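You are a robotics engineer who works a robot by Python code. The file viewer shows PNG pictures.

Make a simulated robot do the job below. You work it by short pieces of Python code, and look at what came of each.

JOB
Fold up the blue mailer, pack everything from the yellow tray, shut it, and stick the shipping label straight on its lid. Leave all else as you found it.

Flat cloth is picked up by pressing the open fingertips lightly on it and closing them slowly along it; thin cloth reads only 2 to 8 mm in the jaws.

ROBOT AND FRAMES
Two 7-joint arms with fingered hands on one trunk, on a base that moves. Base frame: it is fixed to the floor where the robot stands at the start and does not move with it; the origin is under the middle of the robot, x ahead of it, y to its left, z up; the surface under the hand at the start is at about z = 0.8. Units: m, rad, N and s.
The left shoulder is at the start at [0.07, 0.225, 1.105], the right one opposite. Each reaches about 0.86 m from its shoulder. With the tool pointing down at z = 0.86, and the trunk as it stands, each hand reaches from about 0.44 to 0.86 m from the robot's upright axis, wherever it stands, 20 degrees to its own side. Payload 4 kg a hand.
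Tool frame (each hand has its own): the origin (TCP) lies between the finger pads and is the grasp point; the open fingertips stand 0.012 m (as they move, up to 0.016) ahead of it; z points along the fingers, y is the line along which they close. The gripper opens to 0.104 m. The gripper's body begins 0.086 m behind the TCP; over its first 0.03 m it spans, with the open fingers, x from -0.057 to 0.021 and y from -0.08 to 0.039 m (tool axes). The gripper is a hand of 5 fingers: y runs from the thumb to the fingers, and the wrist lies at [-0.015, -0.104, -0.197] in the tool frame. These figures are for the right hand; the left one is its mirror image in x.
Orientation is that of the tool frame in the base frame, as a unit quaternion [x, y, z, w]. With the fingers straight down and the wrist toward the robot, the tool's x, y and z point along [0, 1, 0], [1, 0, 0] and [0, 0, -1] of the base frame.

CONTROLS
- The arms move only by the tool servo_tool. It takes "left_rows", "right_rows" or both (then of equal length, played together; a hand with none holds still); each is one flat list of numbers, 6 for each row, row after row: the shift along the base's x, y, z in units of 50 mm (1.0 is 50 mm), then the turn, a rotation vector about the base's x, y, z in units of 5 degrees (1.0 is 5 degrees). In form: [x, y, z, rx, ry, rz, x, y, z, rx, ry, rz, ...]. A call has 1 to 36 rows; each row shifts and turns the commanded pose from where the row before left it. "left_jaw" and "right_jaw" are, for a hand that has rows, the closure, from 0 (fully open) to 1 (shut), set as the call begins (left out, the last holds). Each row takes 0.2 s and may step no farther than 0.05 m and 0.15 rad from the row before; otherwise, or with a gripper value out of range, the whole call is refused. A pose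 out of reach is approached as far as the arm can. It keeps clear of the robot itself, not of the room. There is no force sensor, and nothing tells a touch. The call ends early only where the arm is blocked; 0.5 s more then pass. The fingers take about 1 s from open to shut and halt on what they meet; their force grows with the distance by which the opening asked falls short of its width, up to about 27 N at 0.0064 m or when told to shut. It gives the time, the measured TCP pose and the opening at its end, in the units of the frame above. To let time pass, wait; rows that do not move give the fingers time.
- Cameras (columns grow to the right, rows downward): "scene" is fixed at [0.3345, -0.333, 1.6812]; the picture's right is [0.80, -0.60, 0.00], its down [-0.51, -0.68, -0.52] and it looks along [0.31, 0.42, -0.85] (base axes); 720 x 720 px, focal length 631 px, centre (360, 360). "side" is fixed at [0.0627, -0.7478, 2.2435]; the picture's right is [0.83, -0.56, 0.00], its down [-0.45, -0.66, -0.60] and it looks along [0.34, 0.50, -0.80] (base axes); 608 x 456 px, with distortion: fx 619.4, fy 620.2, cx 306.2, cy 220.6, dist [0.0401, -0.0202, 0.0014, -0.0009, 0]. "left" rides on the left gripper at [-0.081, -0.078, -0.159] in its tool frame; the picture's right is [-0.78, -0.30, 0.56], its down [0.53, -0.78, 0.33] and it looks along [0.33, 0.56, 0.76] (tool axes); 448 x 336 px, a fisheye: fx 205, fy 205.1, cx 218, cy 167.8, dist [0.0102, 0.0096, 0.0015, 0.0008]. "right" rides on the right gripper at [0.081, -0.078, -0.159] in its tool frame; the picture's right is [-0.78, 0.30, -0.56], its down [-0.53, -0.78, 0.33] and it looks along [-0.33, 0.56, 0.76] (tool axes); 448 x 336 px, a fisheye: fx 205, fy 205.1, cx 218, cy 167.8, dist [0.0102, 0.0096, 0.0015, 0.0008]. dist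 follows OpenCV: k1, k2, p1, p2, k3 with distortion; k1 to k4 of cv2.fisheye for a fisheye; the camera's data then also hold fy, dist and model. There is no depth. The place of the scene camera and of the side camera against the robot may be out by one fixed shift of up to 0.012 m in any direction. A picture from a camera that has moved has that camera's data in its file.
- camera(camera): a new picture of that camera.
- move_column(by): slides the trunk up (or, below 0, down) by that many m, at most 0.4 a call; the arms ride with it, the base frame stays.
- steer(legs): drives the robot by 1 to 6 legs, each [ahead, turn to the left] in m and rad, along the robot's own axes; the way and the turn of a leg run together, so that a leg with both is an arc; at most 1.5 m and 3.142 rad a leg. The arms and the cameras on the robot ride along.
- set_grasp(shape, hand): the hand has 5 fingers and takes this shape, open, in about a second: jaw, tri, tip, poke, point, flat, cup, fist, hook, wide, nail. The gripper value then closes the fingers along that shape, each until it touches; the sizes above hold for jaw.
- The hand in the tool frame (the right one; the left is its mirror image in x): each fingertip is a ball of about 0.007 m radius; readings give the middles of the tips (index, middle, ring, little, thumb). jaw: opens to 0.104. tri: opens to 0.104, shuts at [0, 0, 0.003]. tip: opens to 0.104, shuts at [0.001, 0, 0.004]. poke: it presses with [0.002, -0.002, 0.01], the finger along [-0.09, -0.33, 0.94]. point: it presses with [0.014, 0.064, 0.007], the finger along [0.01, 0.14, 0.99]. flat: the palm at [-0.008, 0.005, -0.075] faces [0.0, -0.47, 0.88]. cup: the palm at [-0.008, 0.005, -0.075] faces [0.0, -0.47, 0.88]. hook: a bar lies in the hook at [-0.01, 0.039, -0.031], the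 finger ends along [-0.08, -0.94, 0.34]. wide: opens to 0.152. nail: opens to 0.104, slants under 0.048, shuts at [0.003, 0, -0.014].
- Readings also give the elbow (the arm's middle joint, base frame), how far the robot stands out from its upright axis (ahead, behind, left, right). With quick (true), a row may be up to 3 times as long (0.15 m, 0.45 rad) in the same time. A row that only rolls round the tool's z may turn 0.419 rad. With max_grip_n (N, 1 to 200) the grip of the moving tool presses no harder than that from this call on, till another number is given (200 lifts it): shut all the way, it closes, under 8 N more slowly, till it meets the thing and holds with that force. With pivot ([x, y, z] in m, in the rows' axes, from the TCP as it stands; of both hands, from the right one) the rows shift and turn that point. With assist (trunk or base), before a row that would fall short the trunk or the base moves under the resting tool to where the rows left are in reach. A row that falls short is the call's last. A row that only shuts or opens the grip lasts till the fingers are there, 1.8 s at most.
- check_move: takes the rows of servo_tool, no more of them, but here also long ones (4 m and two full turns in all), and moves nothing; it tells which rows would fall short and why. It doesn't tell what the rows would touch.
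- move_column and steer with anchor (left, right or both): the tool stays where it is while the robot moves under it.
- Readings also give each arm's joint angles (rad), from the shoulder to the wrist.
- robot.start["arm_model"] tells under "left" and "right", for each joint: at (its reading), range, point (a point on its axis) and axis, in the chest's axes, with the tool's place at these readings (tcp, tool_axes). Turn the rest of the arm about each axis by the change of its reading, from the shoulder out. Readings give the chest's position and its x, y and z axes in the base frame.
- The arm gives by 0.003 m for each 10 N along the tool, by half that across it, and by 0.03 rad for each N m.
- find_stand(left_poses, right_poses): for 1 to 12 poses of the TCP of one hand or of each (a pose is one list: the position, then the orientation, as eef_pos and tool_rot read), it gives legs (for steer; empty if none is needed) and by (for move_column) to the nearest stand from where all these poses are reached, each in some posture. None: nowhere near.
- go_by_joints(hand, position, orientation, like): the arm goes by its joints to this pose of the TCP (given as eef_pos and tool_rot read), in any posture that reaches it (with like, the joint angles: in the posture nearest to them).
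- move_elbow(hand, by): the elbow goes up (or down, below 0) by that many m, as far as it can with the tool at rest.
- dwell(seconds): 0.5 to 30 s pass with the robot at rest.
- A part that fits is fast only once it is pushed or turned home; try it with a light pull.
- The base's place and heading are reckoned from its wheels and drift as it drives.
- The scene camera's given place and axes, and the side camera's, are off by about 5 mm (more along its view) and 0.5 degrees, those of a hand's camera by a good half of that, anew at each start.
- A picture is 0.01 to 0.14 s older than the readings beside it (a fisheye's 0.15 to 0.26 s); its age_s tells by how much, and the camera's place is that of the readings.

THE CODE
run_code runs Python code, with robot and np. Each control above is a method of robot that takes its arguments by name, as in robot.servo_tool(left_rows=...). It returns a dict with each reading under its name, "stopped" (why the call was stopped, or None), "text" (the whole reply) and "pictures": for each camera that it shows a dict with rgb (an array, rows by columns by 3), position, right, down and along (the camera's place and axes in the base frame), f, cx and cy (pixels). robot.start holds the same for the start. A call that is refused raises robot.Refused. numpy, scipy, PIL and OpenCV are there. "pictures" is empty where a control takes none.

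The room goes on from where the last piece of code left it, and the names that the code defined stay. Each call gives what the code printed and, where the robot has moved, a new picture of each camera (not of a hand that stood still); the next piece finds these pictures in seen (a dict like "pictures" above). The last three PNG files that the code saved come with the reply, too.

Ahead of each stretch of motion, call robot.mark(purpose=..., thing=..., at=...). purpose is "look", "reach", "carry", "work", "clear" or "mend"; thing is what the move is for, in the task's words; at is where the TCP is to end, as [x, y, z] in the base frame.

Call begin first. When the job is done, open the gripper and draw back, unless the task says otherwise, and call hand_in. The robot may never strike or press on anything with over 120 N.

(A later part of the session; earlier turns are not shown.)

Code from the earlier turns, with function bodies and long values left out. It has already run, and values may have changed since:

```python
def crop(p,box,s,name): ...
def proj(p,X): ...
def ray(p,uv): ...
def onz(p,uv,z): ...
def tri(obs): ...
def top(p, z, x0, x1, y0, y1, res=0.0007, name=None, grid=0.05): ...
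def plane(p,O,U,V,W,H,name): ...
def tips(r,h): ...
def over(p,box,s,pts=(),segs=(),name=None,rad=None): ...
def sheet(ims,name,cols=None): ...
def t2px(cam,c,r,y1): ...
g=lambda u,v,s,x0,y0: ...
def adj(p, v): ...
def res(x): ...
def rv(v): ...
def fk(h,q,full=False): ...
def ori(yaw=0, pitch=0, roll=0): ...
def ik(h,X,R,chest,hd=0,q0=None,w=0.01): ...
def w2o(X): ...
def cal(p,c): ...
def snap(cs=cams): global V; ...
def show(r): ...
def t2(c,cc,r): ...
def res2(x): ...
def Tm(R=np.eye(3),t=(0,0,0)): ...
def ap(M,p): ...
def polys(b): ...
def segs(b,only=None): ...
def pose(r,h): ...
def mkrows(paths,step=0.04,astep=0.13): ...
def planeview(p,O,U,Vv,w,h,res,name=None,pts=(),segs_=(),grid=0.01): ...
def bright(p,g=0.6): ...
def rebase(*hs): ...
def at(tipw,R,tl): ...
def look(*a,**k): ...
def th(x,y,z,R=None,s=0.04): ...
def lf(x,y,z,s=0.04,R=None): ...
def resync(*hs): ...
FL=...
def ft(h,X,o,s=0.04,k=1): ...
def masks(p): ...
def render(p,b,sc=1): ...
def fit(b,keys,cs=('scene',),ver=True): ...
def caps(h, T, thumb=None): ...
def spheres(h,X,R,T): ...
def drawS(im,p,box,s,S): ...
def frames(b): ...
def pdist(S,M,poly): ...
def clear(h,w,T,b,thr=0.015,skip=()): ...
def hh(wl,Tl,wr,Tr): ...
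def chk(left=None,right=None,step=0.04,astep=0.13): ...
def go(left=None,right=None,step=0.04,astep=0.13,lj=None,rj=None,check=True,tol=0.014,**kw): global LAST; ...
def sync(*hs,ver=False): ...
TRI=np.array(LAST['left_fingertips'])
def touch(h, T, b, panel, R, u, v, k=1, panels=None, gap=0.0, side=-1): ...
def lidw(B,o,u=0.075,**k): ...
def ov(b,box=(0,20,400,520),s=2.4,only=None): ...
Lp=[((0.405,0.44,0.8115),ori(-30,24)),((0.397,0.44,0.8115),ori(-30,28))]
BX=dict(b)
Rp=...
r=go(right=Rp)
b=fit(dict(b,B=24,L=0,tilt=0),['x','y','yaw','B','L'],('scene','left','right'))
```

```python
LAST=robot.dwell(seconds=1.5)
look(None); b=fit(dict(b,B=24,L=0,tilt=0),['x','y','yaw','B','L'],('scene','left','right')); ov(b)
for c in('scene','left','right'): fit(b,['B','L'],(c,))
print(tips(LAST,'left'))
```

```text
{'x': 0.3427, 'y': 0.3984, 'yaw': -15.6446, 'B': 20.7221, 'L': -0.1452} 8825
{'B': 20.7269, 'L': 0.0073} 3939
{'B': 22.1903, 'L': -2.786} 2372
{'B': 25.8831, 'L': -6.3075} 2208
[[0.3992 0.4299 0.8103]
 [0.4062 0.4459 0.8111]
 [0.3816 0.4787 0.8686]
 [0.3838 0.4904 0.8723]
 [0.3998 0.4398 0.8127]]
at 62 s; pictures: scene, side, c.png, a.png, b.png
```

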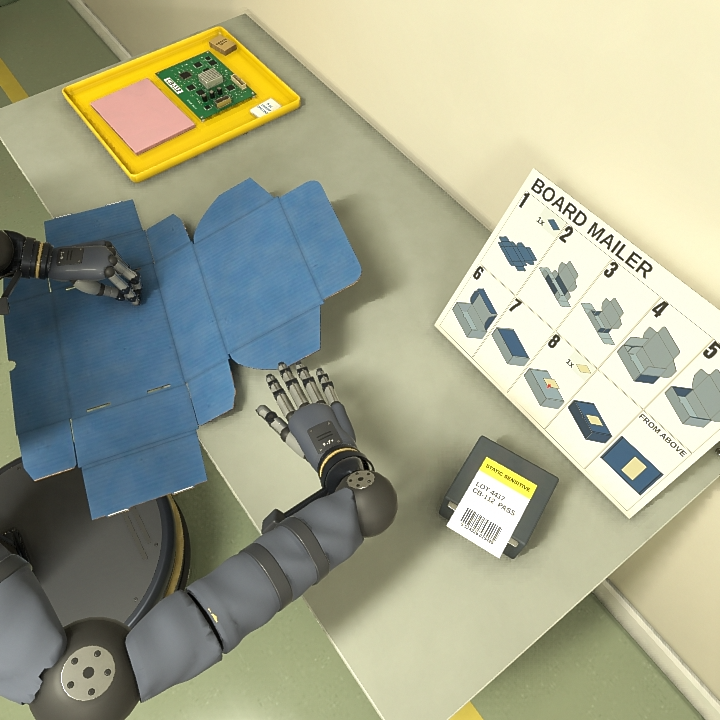

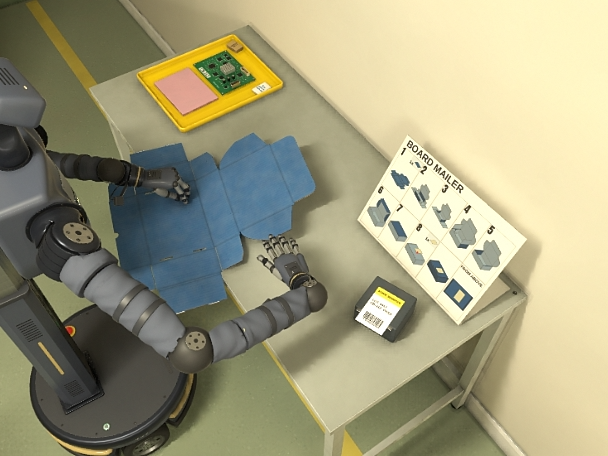

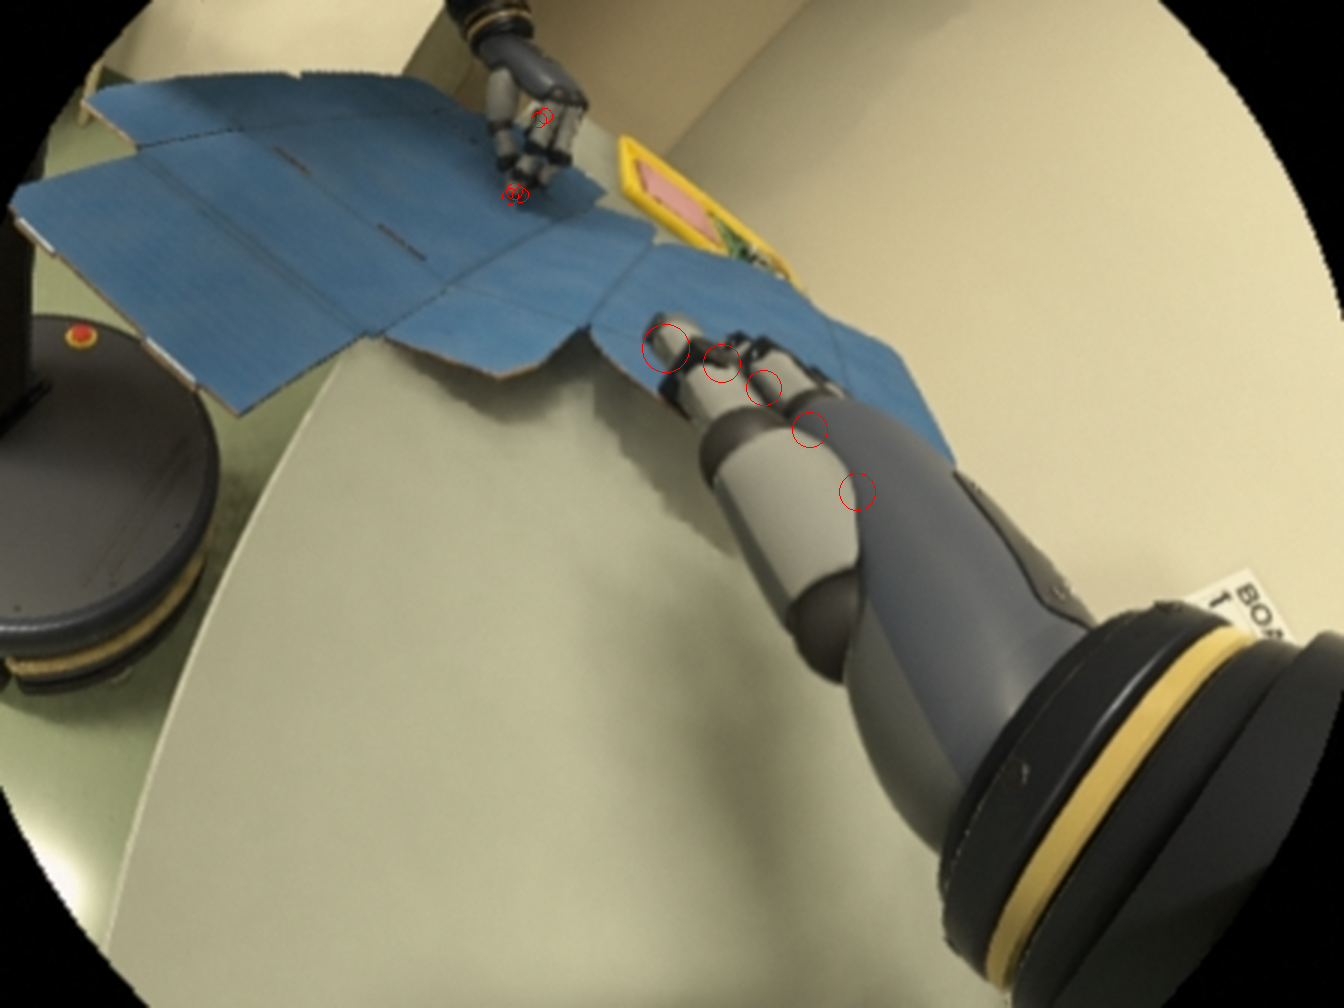

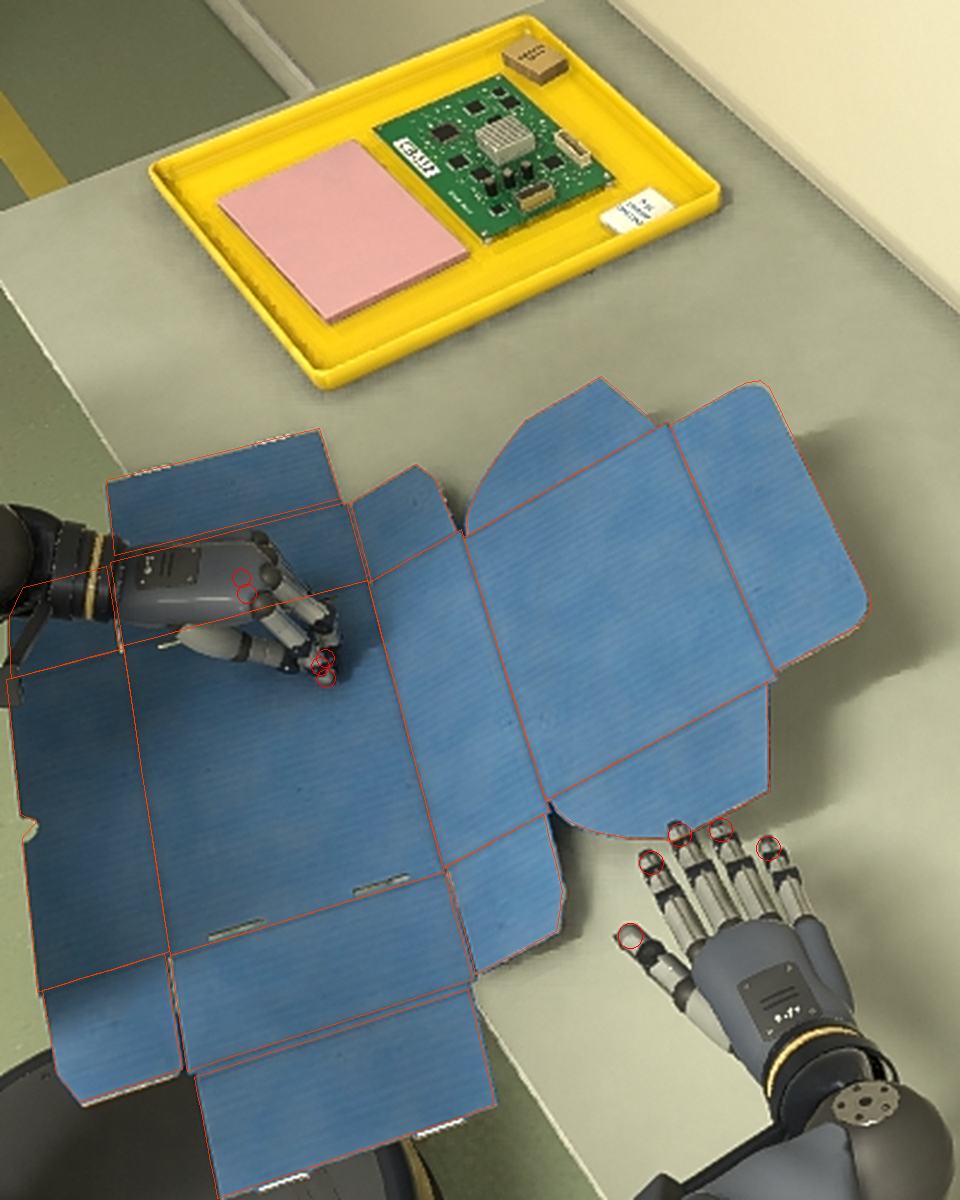

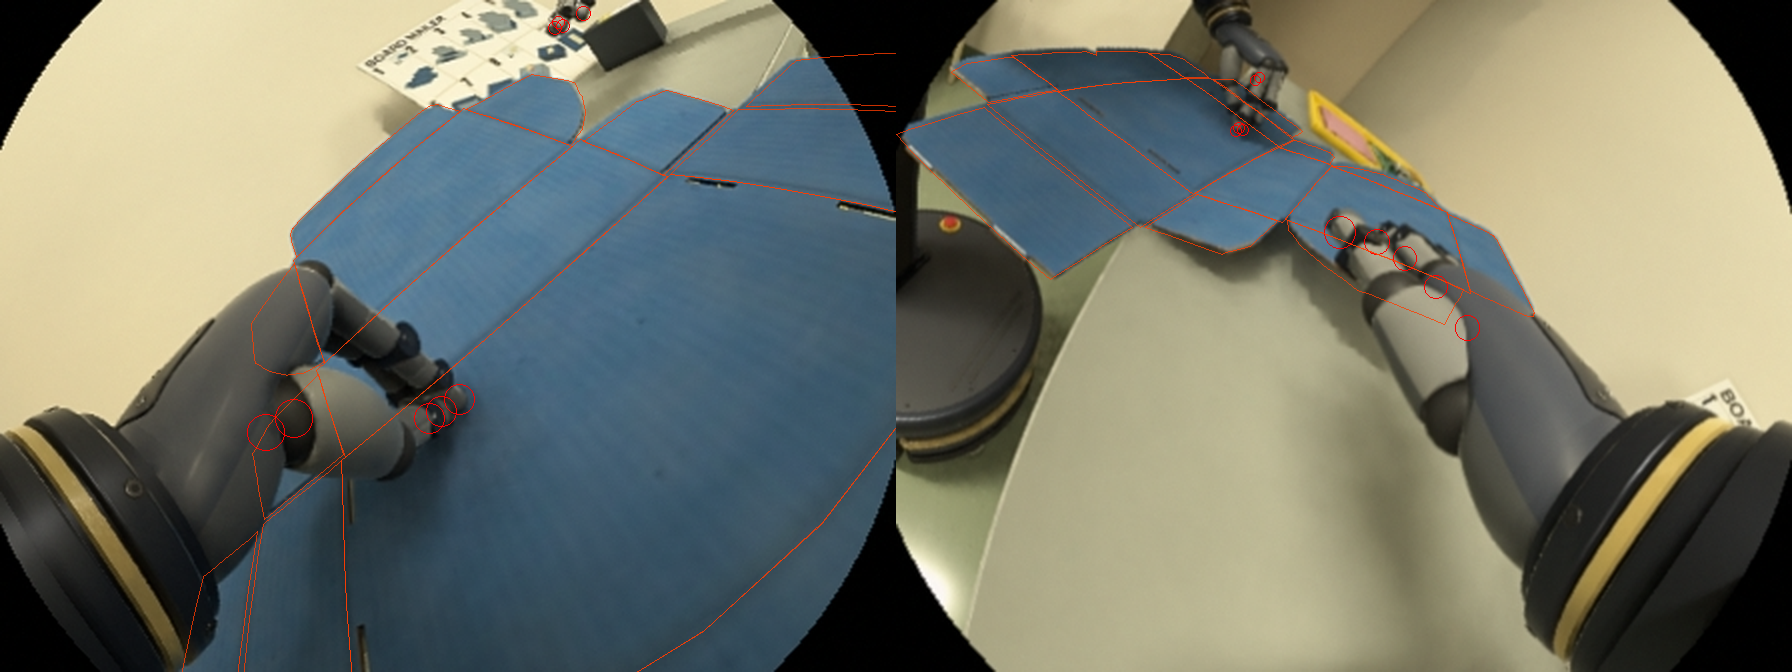

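```python
BX=dict(b,L=0,tilt=0)
def bw(u,v,z,b=None):
    X=ap(frames(b or BX)['floor'],(u,v,0)); X[2]=z; return X
def lidw(B,o,u=0.06,v=-0.045,b=None,s=0.025,**k):
    b=b or BX; return touch('right',FL['right'],dict(b,B=B),'L',ori(o[0]+b['yaw'],*o[1:]),u,v,panels=['L','B'],**k)+(s,)
yb=BX['yaw']
R1=[ft('right',(0.505,0.10,0.875),(76,22)),ft('right',bw(0.245,-0.235,0.82),(72+yb,24)),ft('right',bw(0.25,-0.15,0.814),(76+yb,26)),ft('right',bw(0.25,-0.055,0.814),(78+yb,28))]
for w in R1: print(clear('right',w,FL['right'],BX,0.02))
L1=[ft('left',bw(0.055,-0.075,0.84),(-55,15)),ft('left',bw(0.066,-0.095,0.803),(-55,18))]
for w in L1: print(w[0],clear('left',w,FL['left'],dict(BX,B=70),0.02))
chk(left=[((0.385,0.44,0.84),ori(-35,20))]+L1,right=R1+[lidw(35,(82,28,-5)),lidw(50,(87,28,-10)),lidw(70,(93,28,-10))])
b2=dict(BX,x=BX['x']+0.10,yaw=-12)
wl=ft('left',bw(0.074,-0.085,0.803,b2),(-35,24))
for B in(90,110,130,145,155):
    w=lidw(B,(97,24 if B<120 else 18,-5),b=b2); print(B,w[0]+w[1]@FL['right'][4],clear('right',w,FL['right'],dict(b2,B=B)),'||',clear('left',wl,FL['left'],dict(b2,B=B)),'||',hh(wl,FL['left'],w,FL['right']))
```

```text
table:f1 13
WR:f0 12o | EBR:th 18o | table:f1 7
B:th 14o | L:th 9o | WR:th 2o | EBR:th 17o | table:th 6
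[0.312  0.3833 0.7963] 
[0.3186 0.3591 0.7544] floor:f1 -6i | B:f2 8i | table:f1 -3
17 rows: every row is in reach
90 [0.5178 0.2743 0.9479] L:th -0o | WR:th 6o || floor:f1 -6i | F:wrist 8i | B:f2 6i | table:f1 -3 || f1-th 129
110 [0.4629 0.286  0.9564] L:th -1o | WR:th 7o || floor:f1 -6i | F:wrist 8i | B:f2 4i | table:f1 -3 || f1-f0 120
130 [0.4029 0.2999 0.9445] L:th -1o | WR:th 7o || floor:f1 -6i | F:wrist 8i | B:f2 0i | table:f1 -3 || palm-f0 96
145 [0.3654 0.3078 0.9154] L:th -0o | WR:th 7o || floor:f1 -6i | F:wrist 8i | B:f2 -3i | table:f1 -3 || wrist-f0 62
155 [0.3458 0.312  0.889 ] L:th -1o | WR:th 6o || floor:f1 -6i | F:wrist 8i | B:f2 -6i | L:wrist -2i | T:wrist -3i | table:f1 -3 || wrist-f0 36
at 62 s; pictures: scene, side
```

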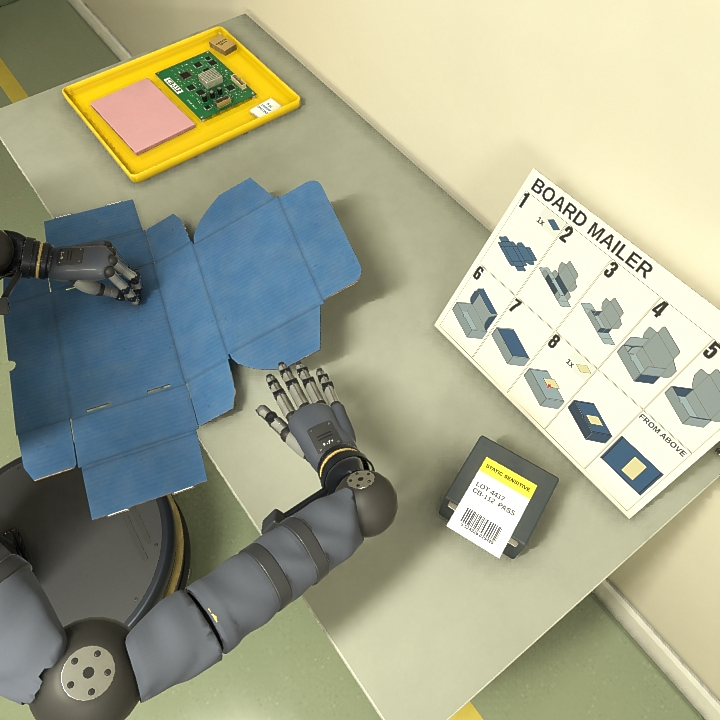

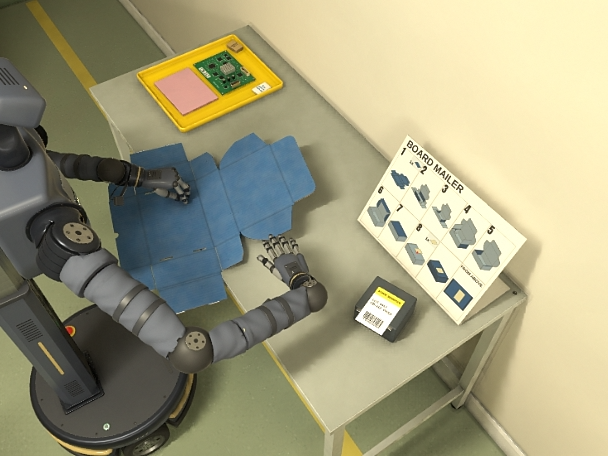

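```python
robot.mark(purpose='mend',thing='blue mailer: square it and bring it back onto the table',at=[0.42,0.21,0.83])
LAST=robot.set_grasp(shape='point',hand='right'); print(LAST['right_fingertips'],LAST['right_finger_gap'])
PT={'right':np.array(LAST['right_fingertips'])}
def pt(h,X,o,s=0.04):
    R=ori(*o); return (at(X,R,PT[h][0]),R,s)
N0=ap(frames(BX)['B'],(0.091,-0.160,0)); print(N0)
for yw in(-10,10,30):
    w=pt('right',N0+[0,0,-0.014],(yw,-8)); print(yw,clear('right',w,PT['right'],BX,0.02))
E0=bw(-0.085,0.262,0.8); print(E0)
w=(bw(-0.085-0.032,0.262,0.797),ori(-60,0)); print(clear('left',w,TRI,BX,0.03))
```

```text
[[0.0141, 0.0625, -0.0003], [-0.0096, -0.0071, -0.0535], [-0.0249, -0.0093, -0.0586], [-0.0373, -0.0102, -0.0599], [0.0192, 0.0333, -0.0271]] 0.0
[0.4678 0.1972 0.8332]
-10 WR:f0 3i | EBR:f0 4o | table:f0 13
10 WR:f0 3i | EBR:f0 4o | table:f0 13
30 WR:f0 3i | EBR:f0 4o | table:f0 13
[0.3315 0.6736 0.8   ]
EFL:f0 22i | SL:f1 23i | IL:f1 7i
at 63 s; pictures: scene, right, side
```

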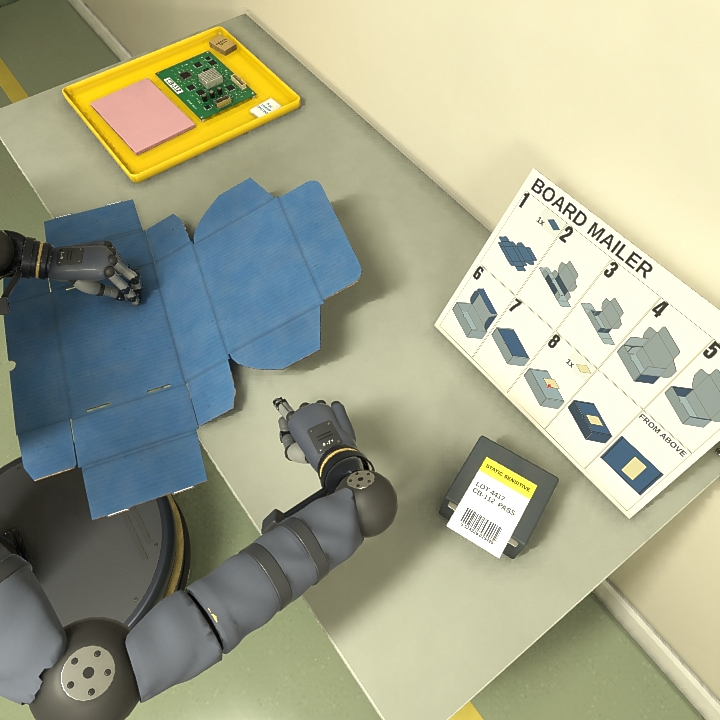

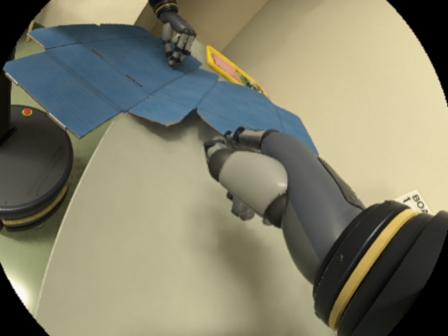

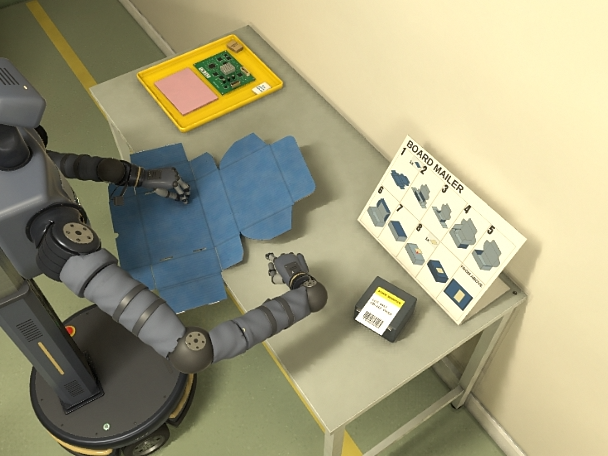

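```python
def nb(b,u=0.091,v=-0.160,dz=-0.013): return ap(frames(b)['B'],(u,v,0))+[0,0,dz]
Lp=[((0.395,0.46,0.835),ori(-38,18)),((0.335,0.62,0.835),ori(-62,0)),(bw(-0.117,0.262,0.825),ori(-68,0)),(bw(-0.117,0.262,0.797),None),(bw(-0.110,0.262,0.797),None)]
Rp=[pt('right',(0.47,0.12,0.875),(60,10)),pt('right',nb(BX,0.098,-0.19,0.025),(28,-6)),pt('right',nb(BX,0.098,-0.188,0.01),(20,-8)),pt('right',nb(BX,0.097,-0.180),(20,-8)),pt('right',nb(BX),(20,-8),0.01)]
for w in Rp: print(clear('right',w,PT['right'],BX,0.02))
robot.mark(purpose='mend',thing='blue mailer: index into the notch behind the rear ear',at=list(Rp[-1][0]))
r=go(left=Lp,right=Rp)
look(BX,box=(0,100,400,540),s=2.6)
```

```text
WR:f0 17i | EBR:f0 19i
WR:f0 12i | EBR:f0 11o | table:f0 16
WR:f0 3i | EBR:f0 4o | table:f0 14
14 rows: every row is in reach
left t 66.3 pos [0.3109 0.6814 0.797 ] err mm [3.4 1.1 0. ] deg [-0.3 -0.2  0.1] gap 0.0001 q [0.14, 1.679, -0.909, 2.178, 1.918, -0.387, -1.077] el [0.0981, 0.9275, 1.1959]
right t 66.3 pos [0.4161 0.1613 0.8283] err mm [ 1.6 -1.4 -0.3] deg [ 0.1 -0.3 -0.1] gap 0.096 q [1.011, 1.087, -1.412, 2.196, 0.787, -1.075, 0.833] el [0.1814, -0.139, 1.0848]
at 66 s; pictures: scene, right, left, side, a.png, b.png, c.png
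```

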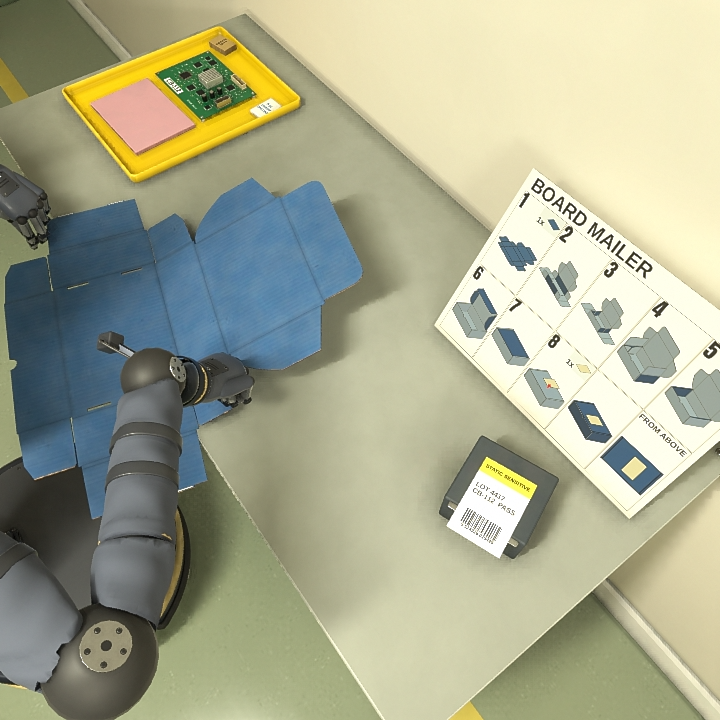

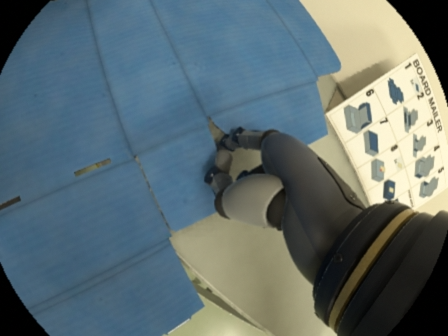

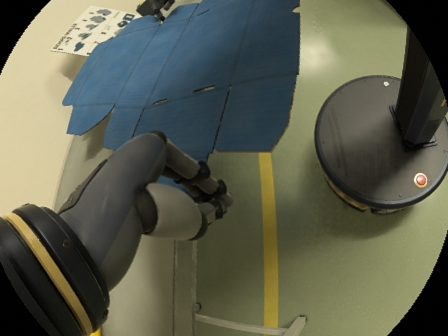

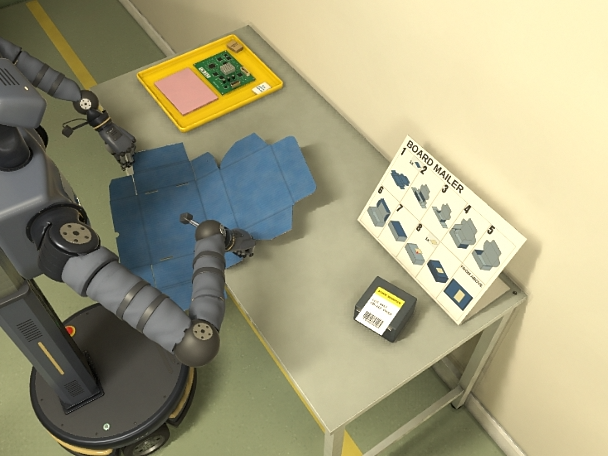

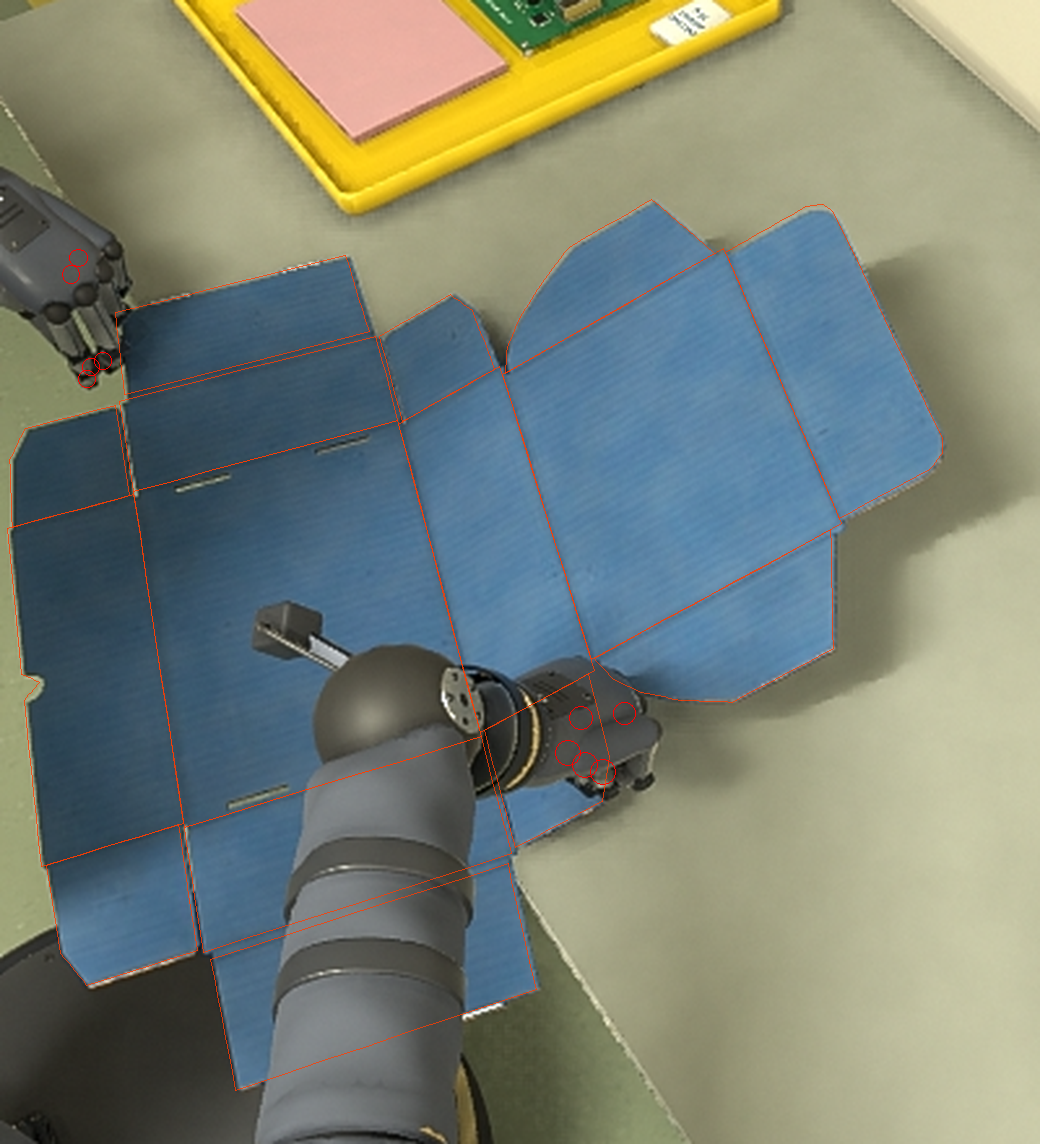

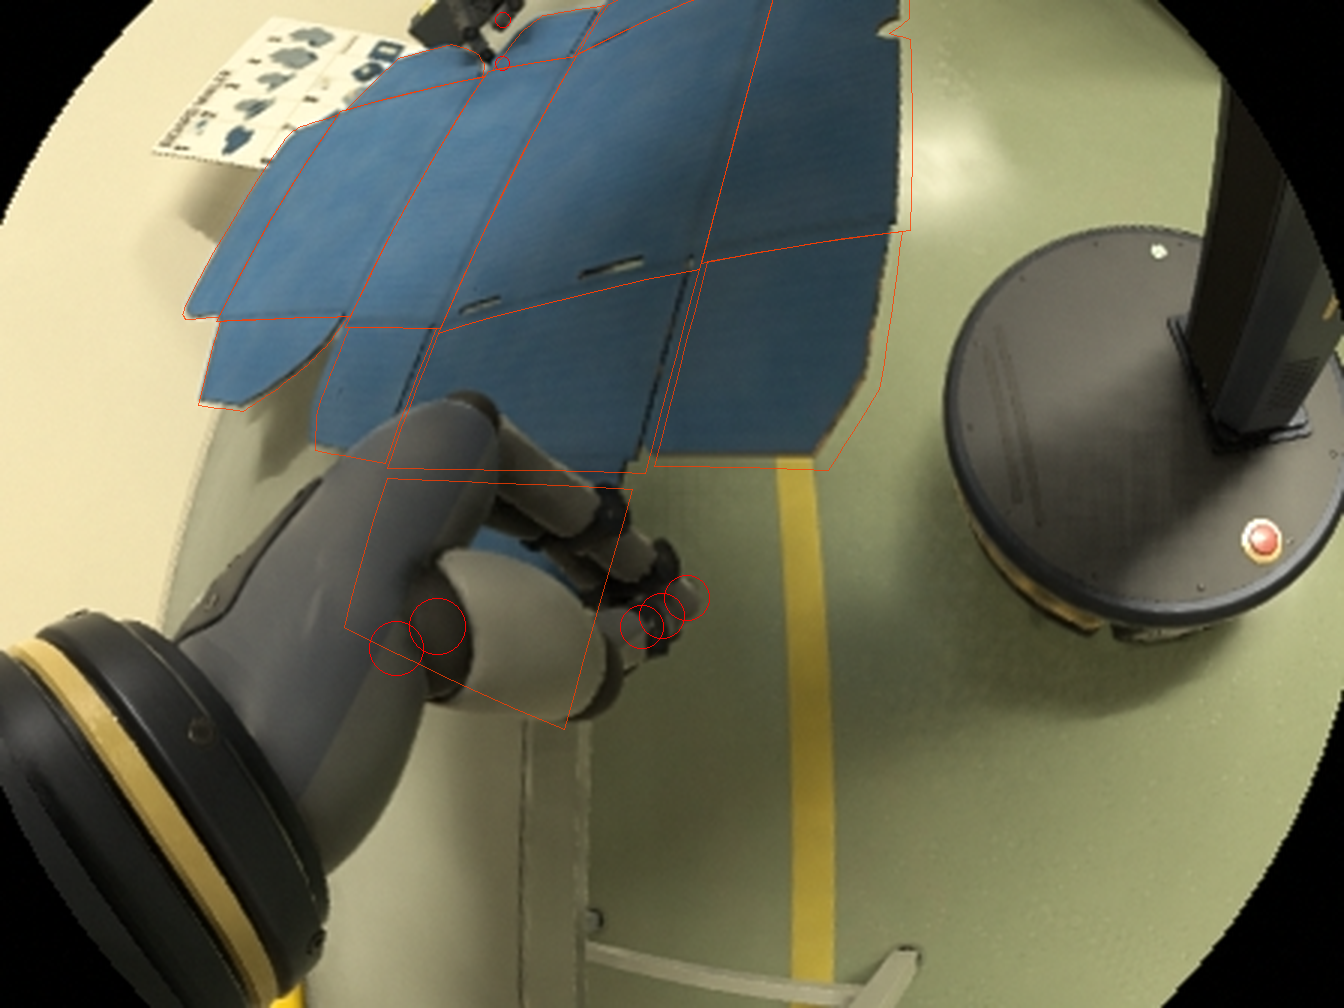

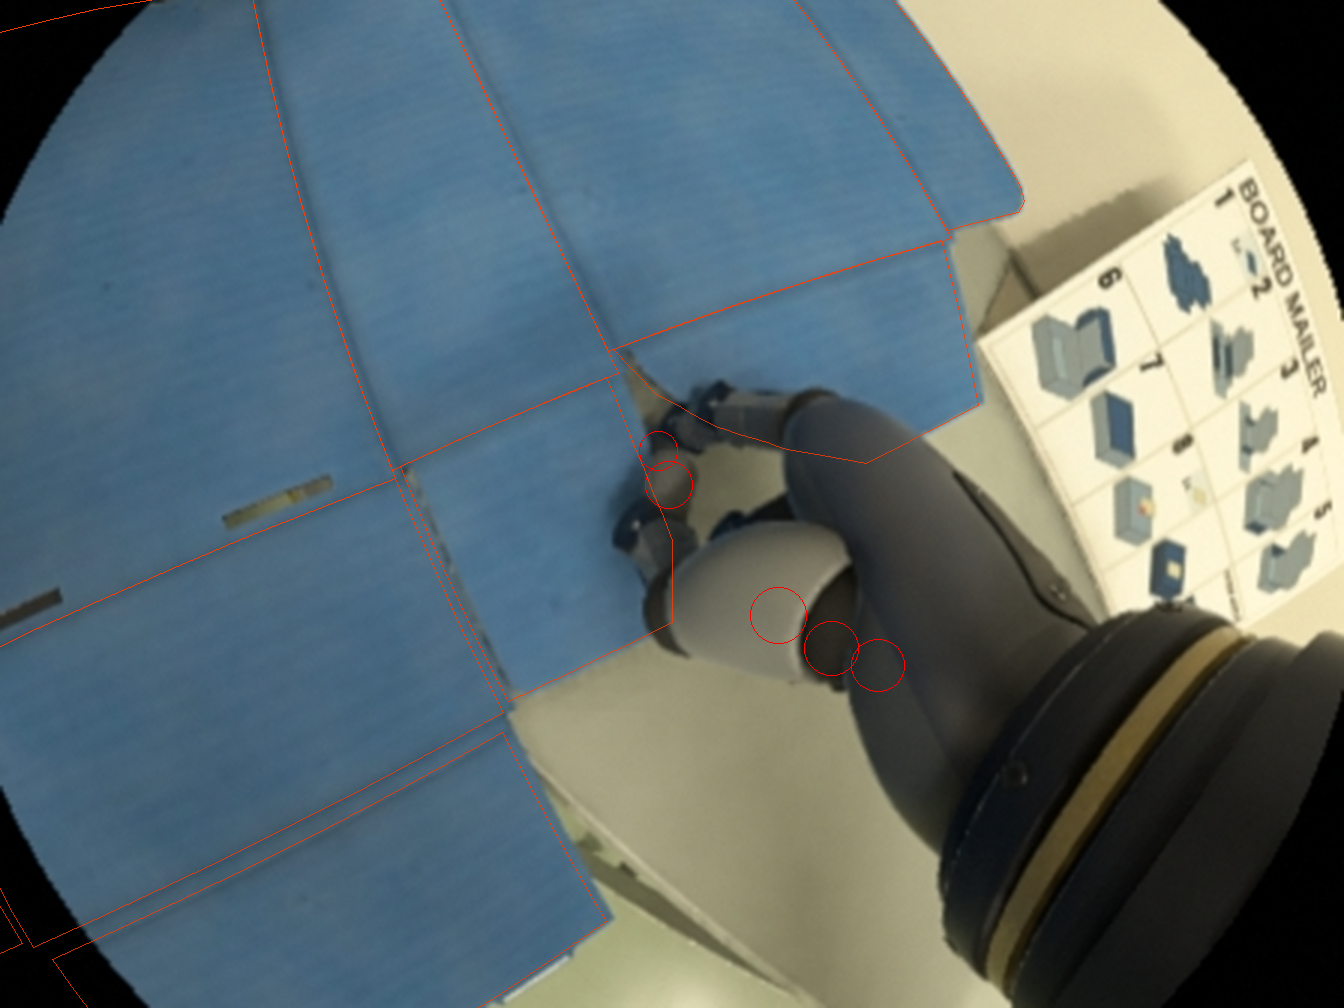

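```python
B0=dict(BX); B1=dict(BX,x=0.425,y=0.385,yaw=0.4)
Lp=[];Rp=[]
for t in(0.33,0.66,1.0):
    bb=dict(B0,**{k:B0[k]+(B1[k]-B0[k])*t for k in('x','y','yaw')})
    Lp.append((bw(-0.110,0.262,0.797,bb),ori(-68+8*t,0))); Rp.append(pt('right',nb(bb,0.095,-0.157),(20+10*t,-8),0.016))
robot.mark(purpose='mend',thing='blue mailer: square it and bring it back onto the table',at=list(Rp[-1][0]))
r=go(left=Lp,right=Rp)
look(None); BX=fit(B1,['x','y','yaw','B'],('scene','right')); ov(BX,box=(0,100,400,540))
```

```text
10 rows: every row is in reach
left t 68.7 pos [0.3147 0.6461 0.7972] err mm [ 1.5 -0.1  0.2] deg [-0.1  0.1 -0.1] gap 0.0001 q [0.11, 1.602, -0.866, 2.265, 1.337, -0.365, -0.396] el [0.1017, 0.9303, 1.1749]
right t 68.7 pos [0.5594 0.1856 0.8285] err mm [ 1.4 -0.5 -1.5] deg [0.  0.1 0.1] gap 0.0 q [1.152, 0.761, -1.395, 1.618, 1.11, -0.984, 0.328] el [0.2716, -0.0706, 1.0763]
{'x': 0.4275, 'y': 0.3837, 'yaw': 0.5991, 'B': 16.9544} 6914
at 69 s; pictures: scene, right, left, side, c.png, a.png, b.png
```

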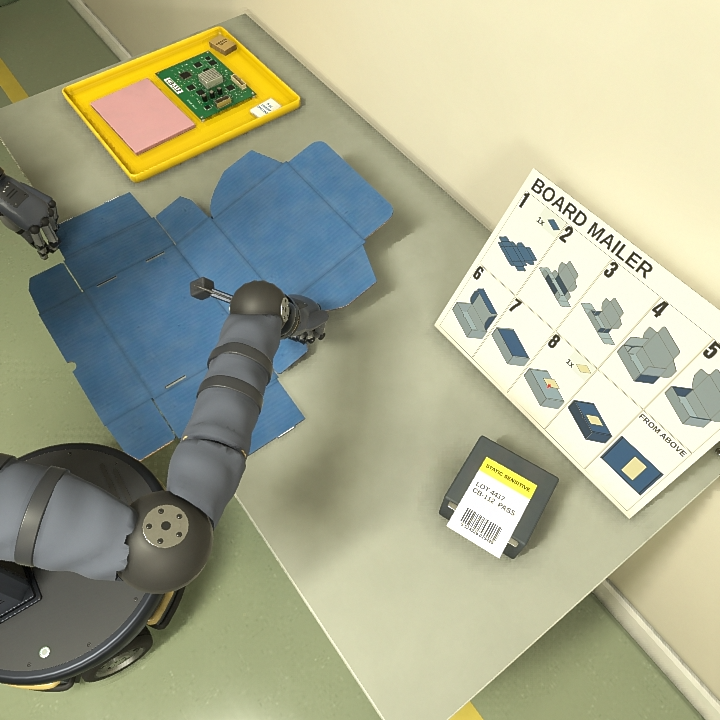

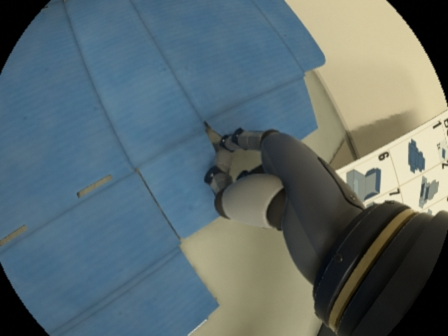

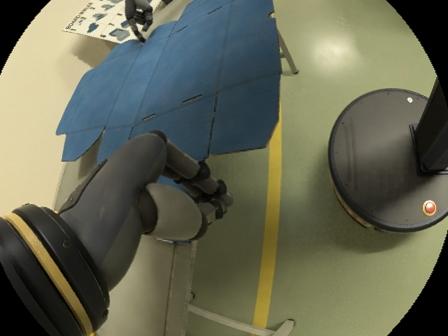

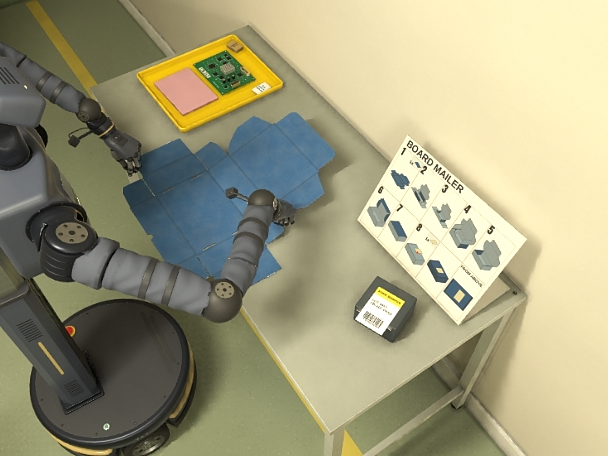

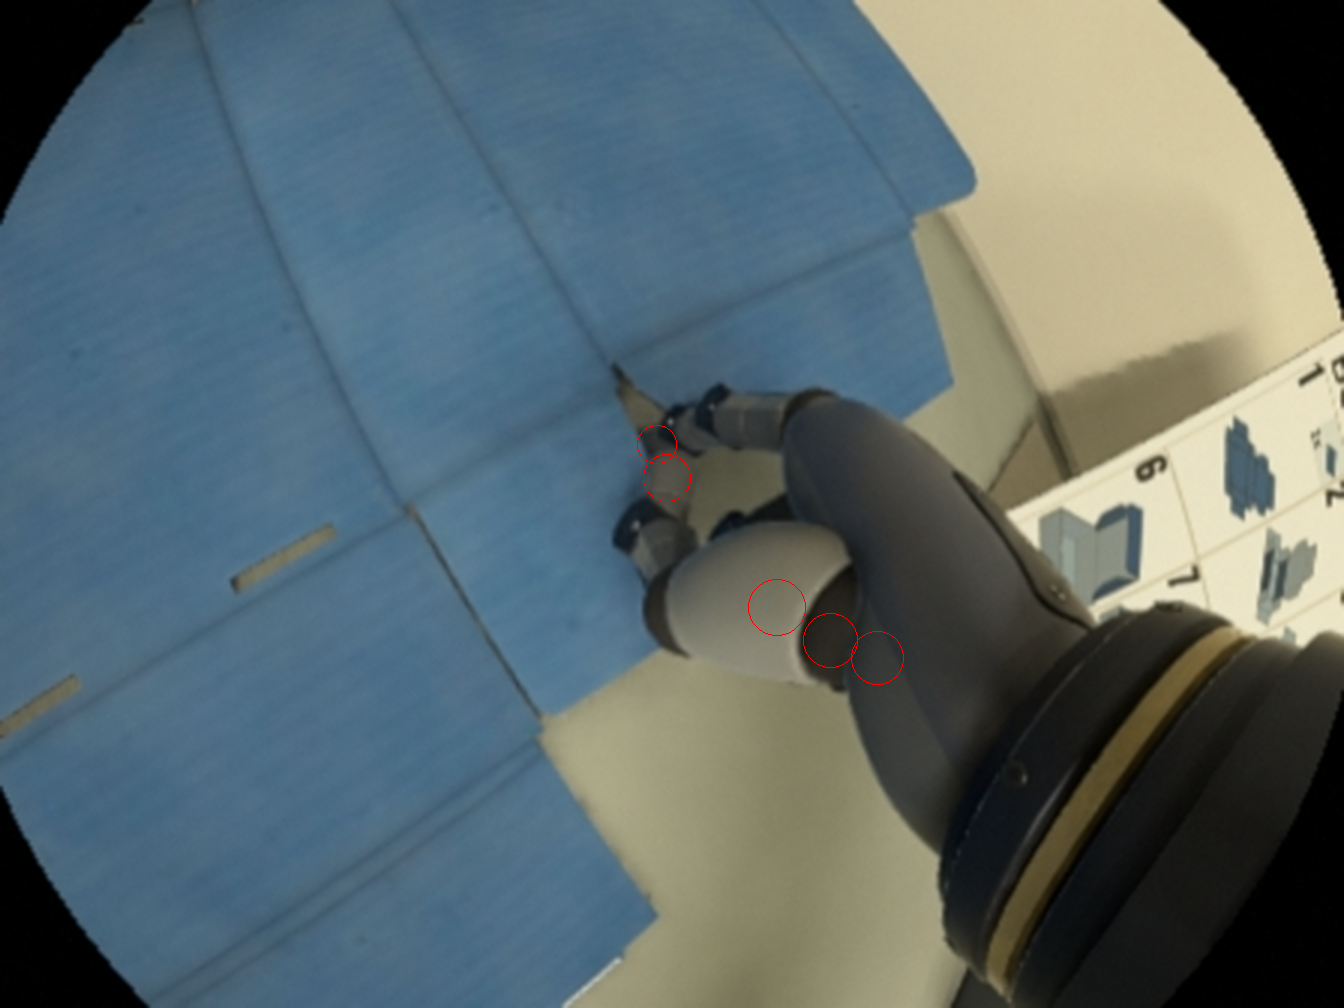

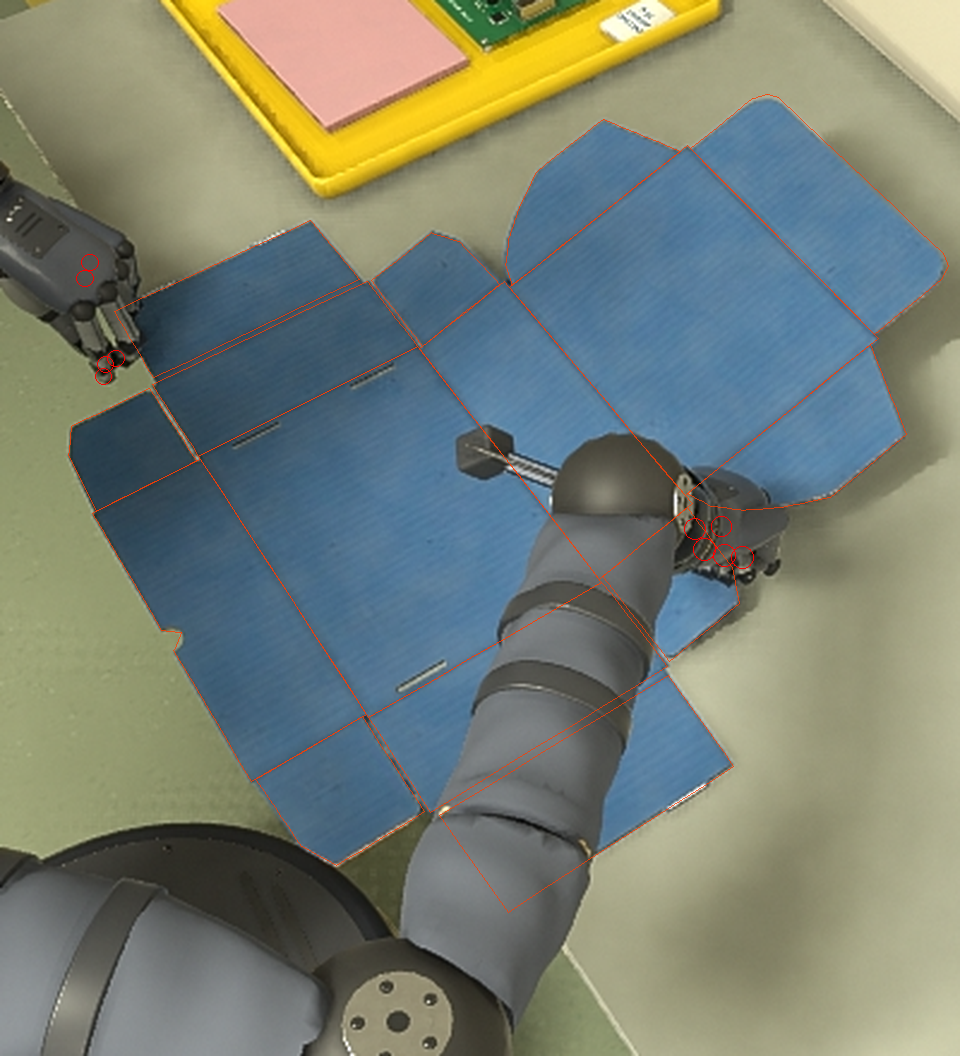

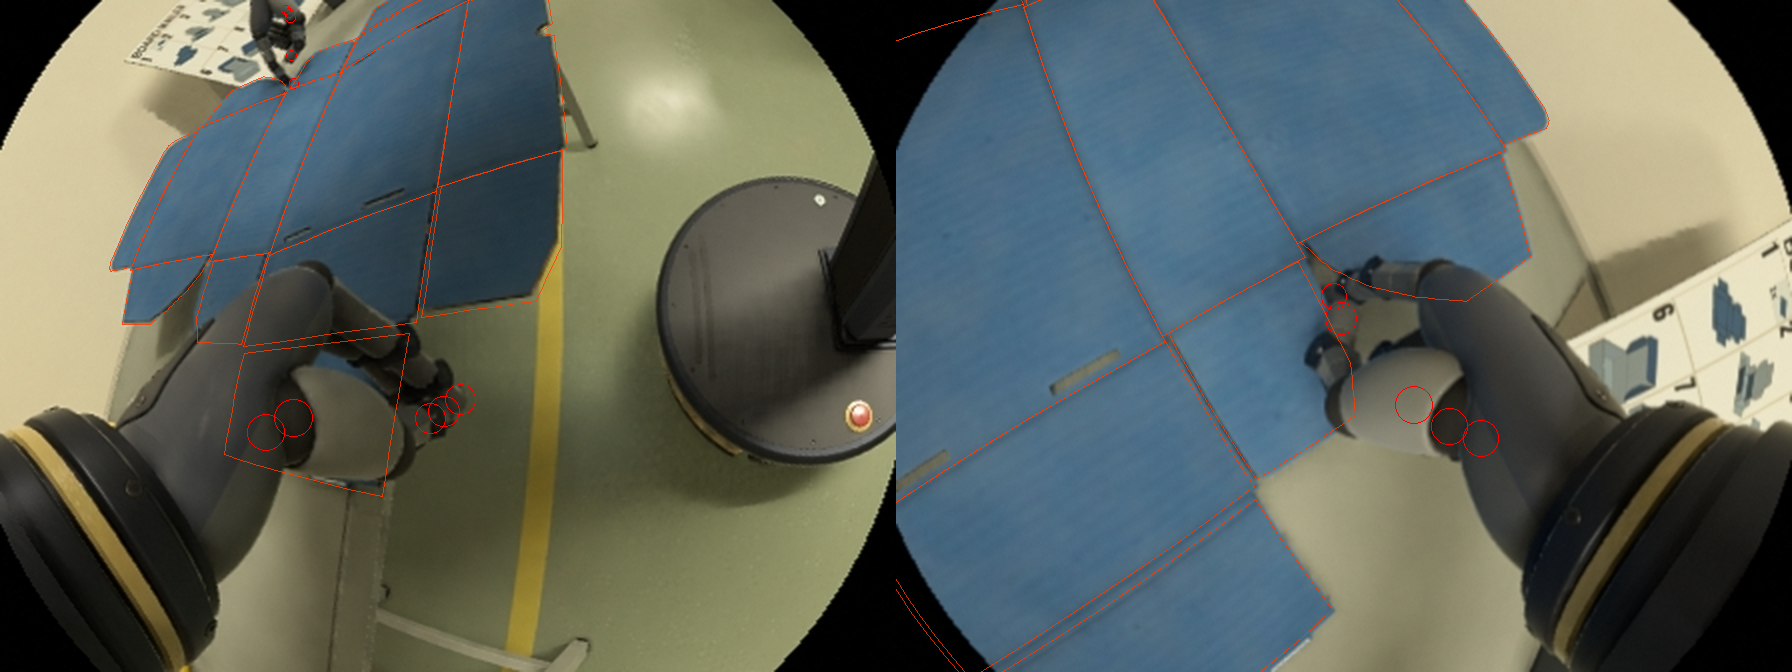

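```python
BX['B']=19; yb=BX['yaw']
robot.mark(purpose='reach',thing='blue mailer: back crease (left), under the lid (right)',at=[0.63,0.25,0.76])
go(left=[(bw(-0.12,0.262,0.83),None),((0.34,0.56,0.845),ori(-50,5))],right=[pt('right',nb(BX,0.097,-0.18,0.0),(30,-8)),pt('right',(0.615,0.125,0.865),(45,5))])
LAST=robot.set_grasp(shape='flat',hand='left'); LAST=robot.set_grasp(shape='flat',hand='right'); print(tips(LAST,'left'),tips(LAST,'right'))
L1=[ft('left',bw(0.06,-0.07,0.83),(-32,20)),ft('left',bw(0.074,-0.085,0.815),(-30,21)),ft('left',bw(0.074,-0.085,0.7995),(-30,21),0.008)]
R1=[ft('right',(0.665,0.125,0.85),(52,18)),ft('right',bw(0.24,-0.25,0.82),(58,23)),ft('right',bw(0.24,-0.24,0.814),(59,24)),ft('right',bw(0.245,-0.15,0.812),(68,26),0.03),ft('right',bw(0.245,-0.055,0.813),(73,28),0.03)]
for w in R1: print(clear('right',w,FL['right'],BX,0.02))
r=go(left=L1,right=R1,lj=0,rj=0); print(r['left_fingertips'],tips(r,'left'))
look(BX,box=(0,100,420,540),s=2.6)
```

```text
4 rows: every row is in reach
left t 70.7 pos [0.3436 0.5594 0.844 ] err mm [ 3.6 -0.6 -1. ] deg [-0.4 -0.   0. ] gap 0.0001 q [0.215, 1.381, -0.789, 2.442, 0.787, -0.653, 0.325] el [0.1189, 0.9214, 1.1061]
right t 70.7 pos [0.5804 0.0668 0.8587] err mm [-0.6 -4.2 -0.6] deg [ 0.2 -0.5 -0.3] gap 0.0959 q [1.049, 1.002, -1.208, 1.459, 1.686, -0.794, -0.579] el [0.2087, -0.1247, 1.085]
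[[0.3945 0.482  0.8756]
 [0.4183 0.4866 0.8725]
 [0.4294 0.5078 0.8772]
 [0.4325 0.5392 0.8864]
 [0.3458 0.4931 0.8959]] [[0.6362 0.14   0.8885]
 [0.6565 0.1281 0.88  ]
 [0.6649 0.1059 0.8826]
 [0.6654 0.0759 0.8955]
 [0.5878 0.135  0.9119]]

table:f1 13
table:f1 7
WR:f0 9o | EBR:th 6o | table:f1 6
B:th 5o | L:palm 3o | WR:th -5o | EBR:th 2o | table:th 5
17 rows: every row is in reach
left t 77.2 pos [0.4229 0.3334 0.7493] err mm [ 4.1 -2.   3.2] deg [-0.4 -1.2  0.1] gap 0.0959 q [0.099, 0.344, -0.929, 1.96, -0.309, -0.859, 0.7] el [0.1198, 0.6972, 0.8609]
right t 77.2 pos [0.6396 0.254  0.7472] err mm [ 1.1 -0.9 -1.8] deg [-0.  -0.1 -0.2] gap 0.0 q [0.929, 0.274, -0.932, 0.487, 2.159, -1.086, -1.761] el [0.3139, 0.0657, 0.9901]
[[-0.0116, 0.0958, -0.0238], [0.0104, 0.1061, -0.0199], [0.0329, 0.0968, -0.0232], [0.0549, 0.0761, -0.0359], [-0.0412, 0.0566, -0.0468]] [[0.4861 0.2834 0.8075]
 [0.5066 0.297  0.8079]
 [0.5093 0.3214 0.8075]
 [0.4995 0.3524 0.8115]
 [0.4323 0.2802 0.8139]]
at 77 s; pictures: scene, right, left, side, a.png, b.png, c.png
```

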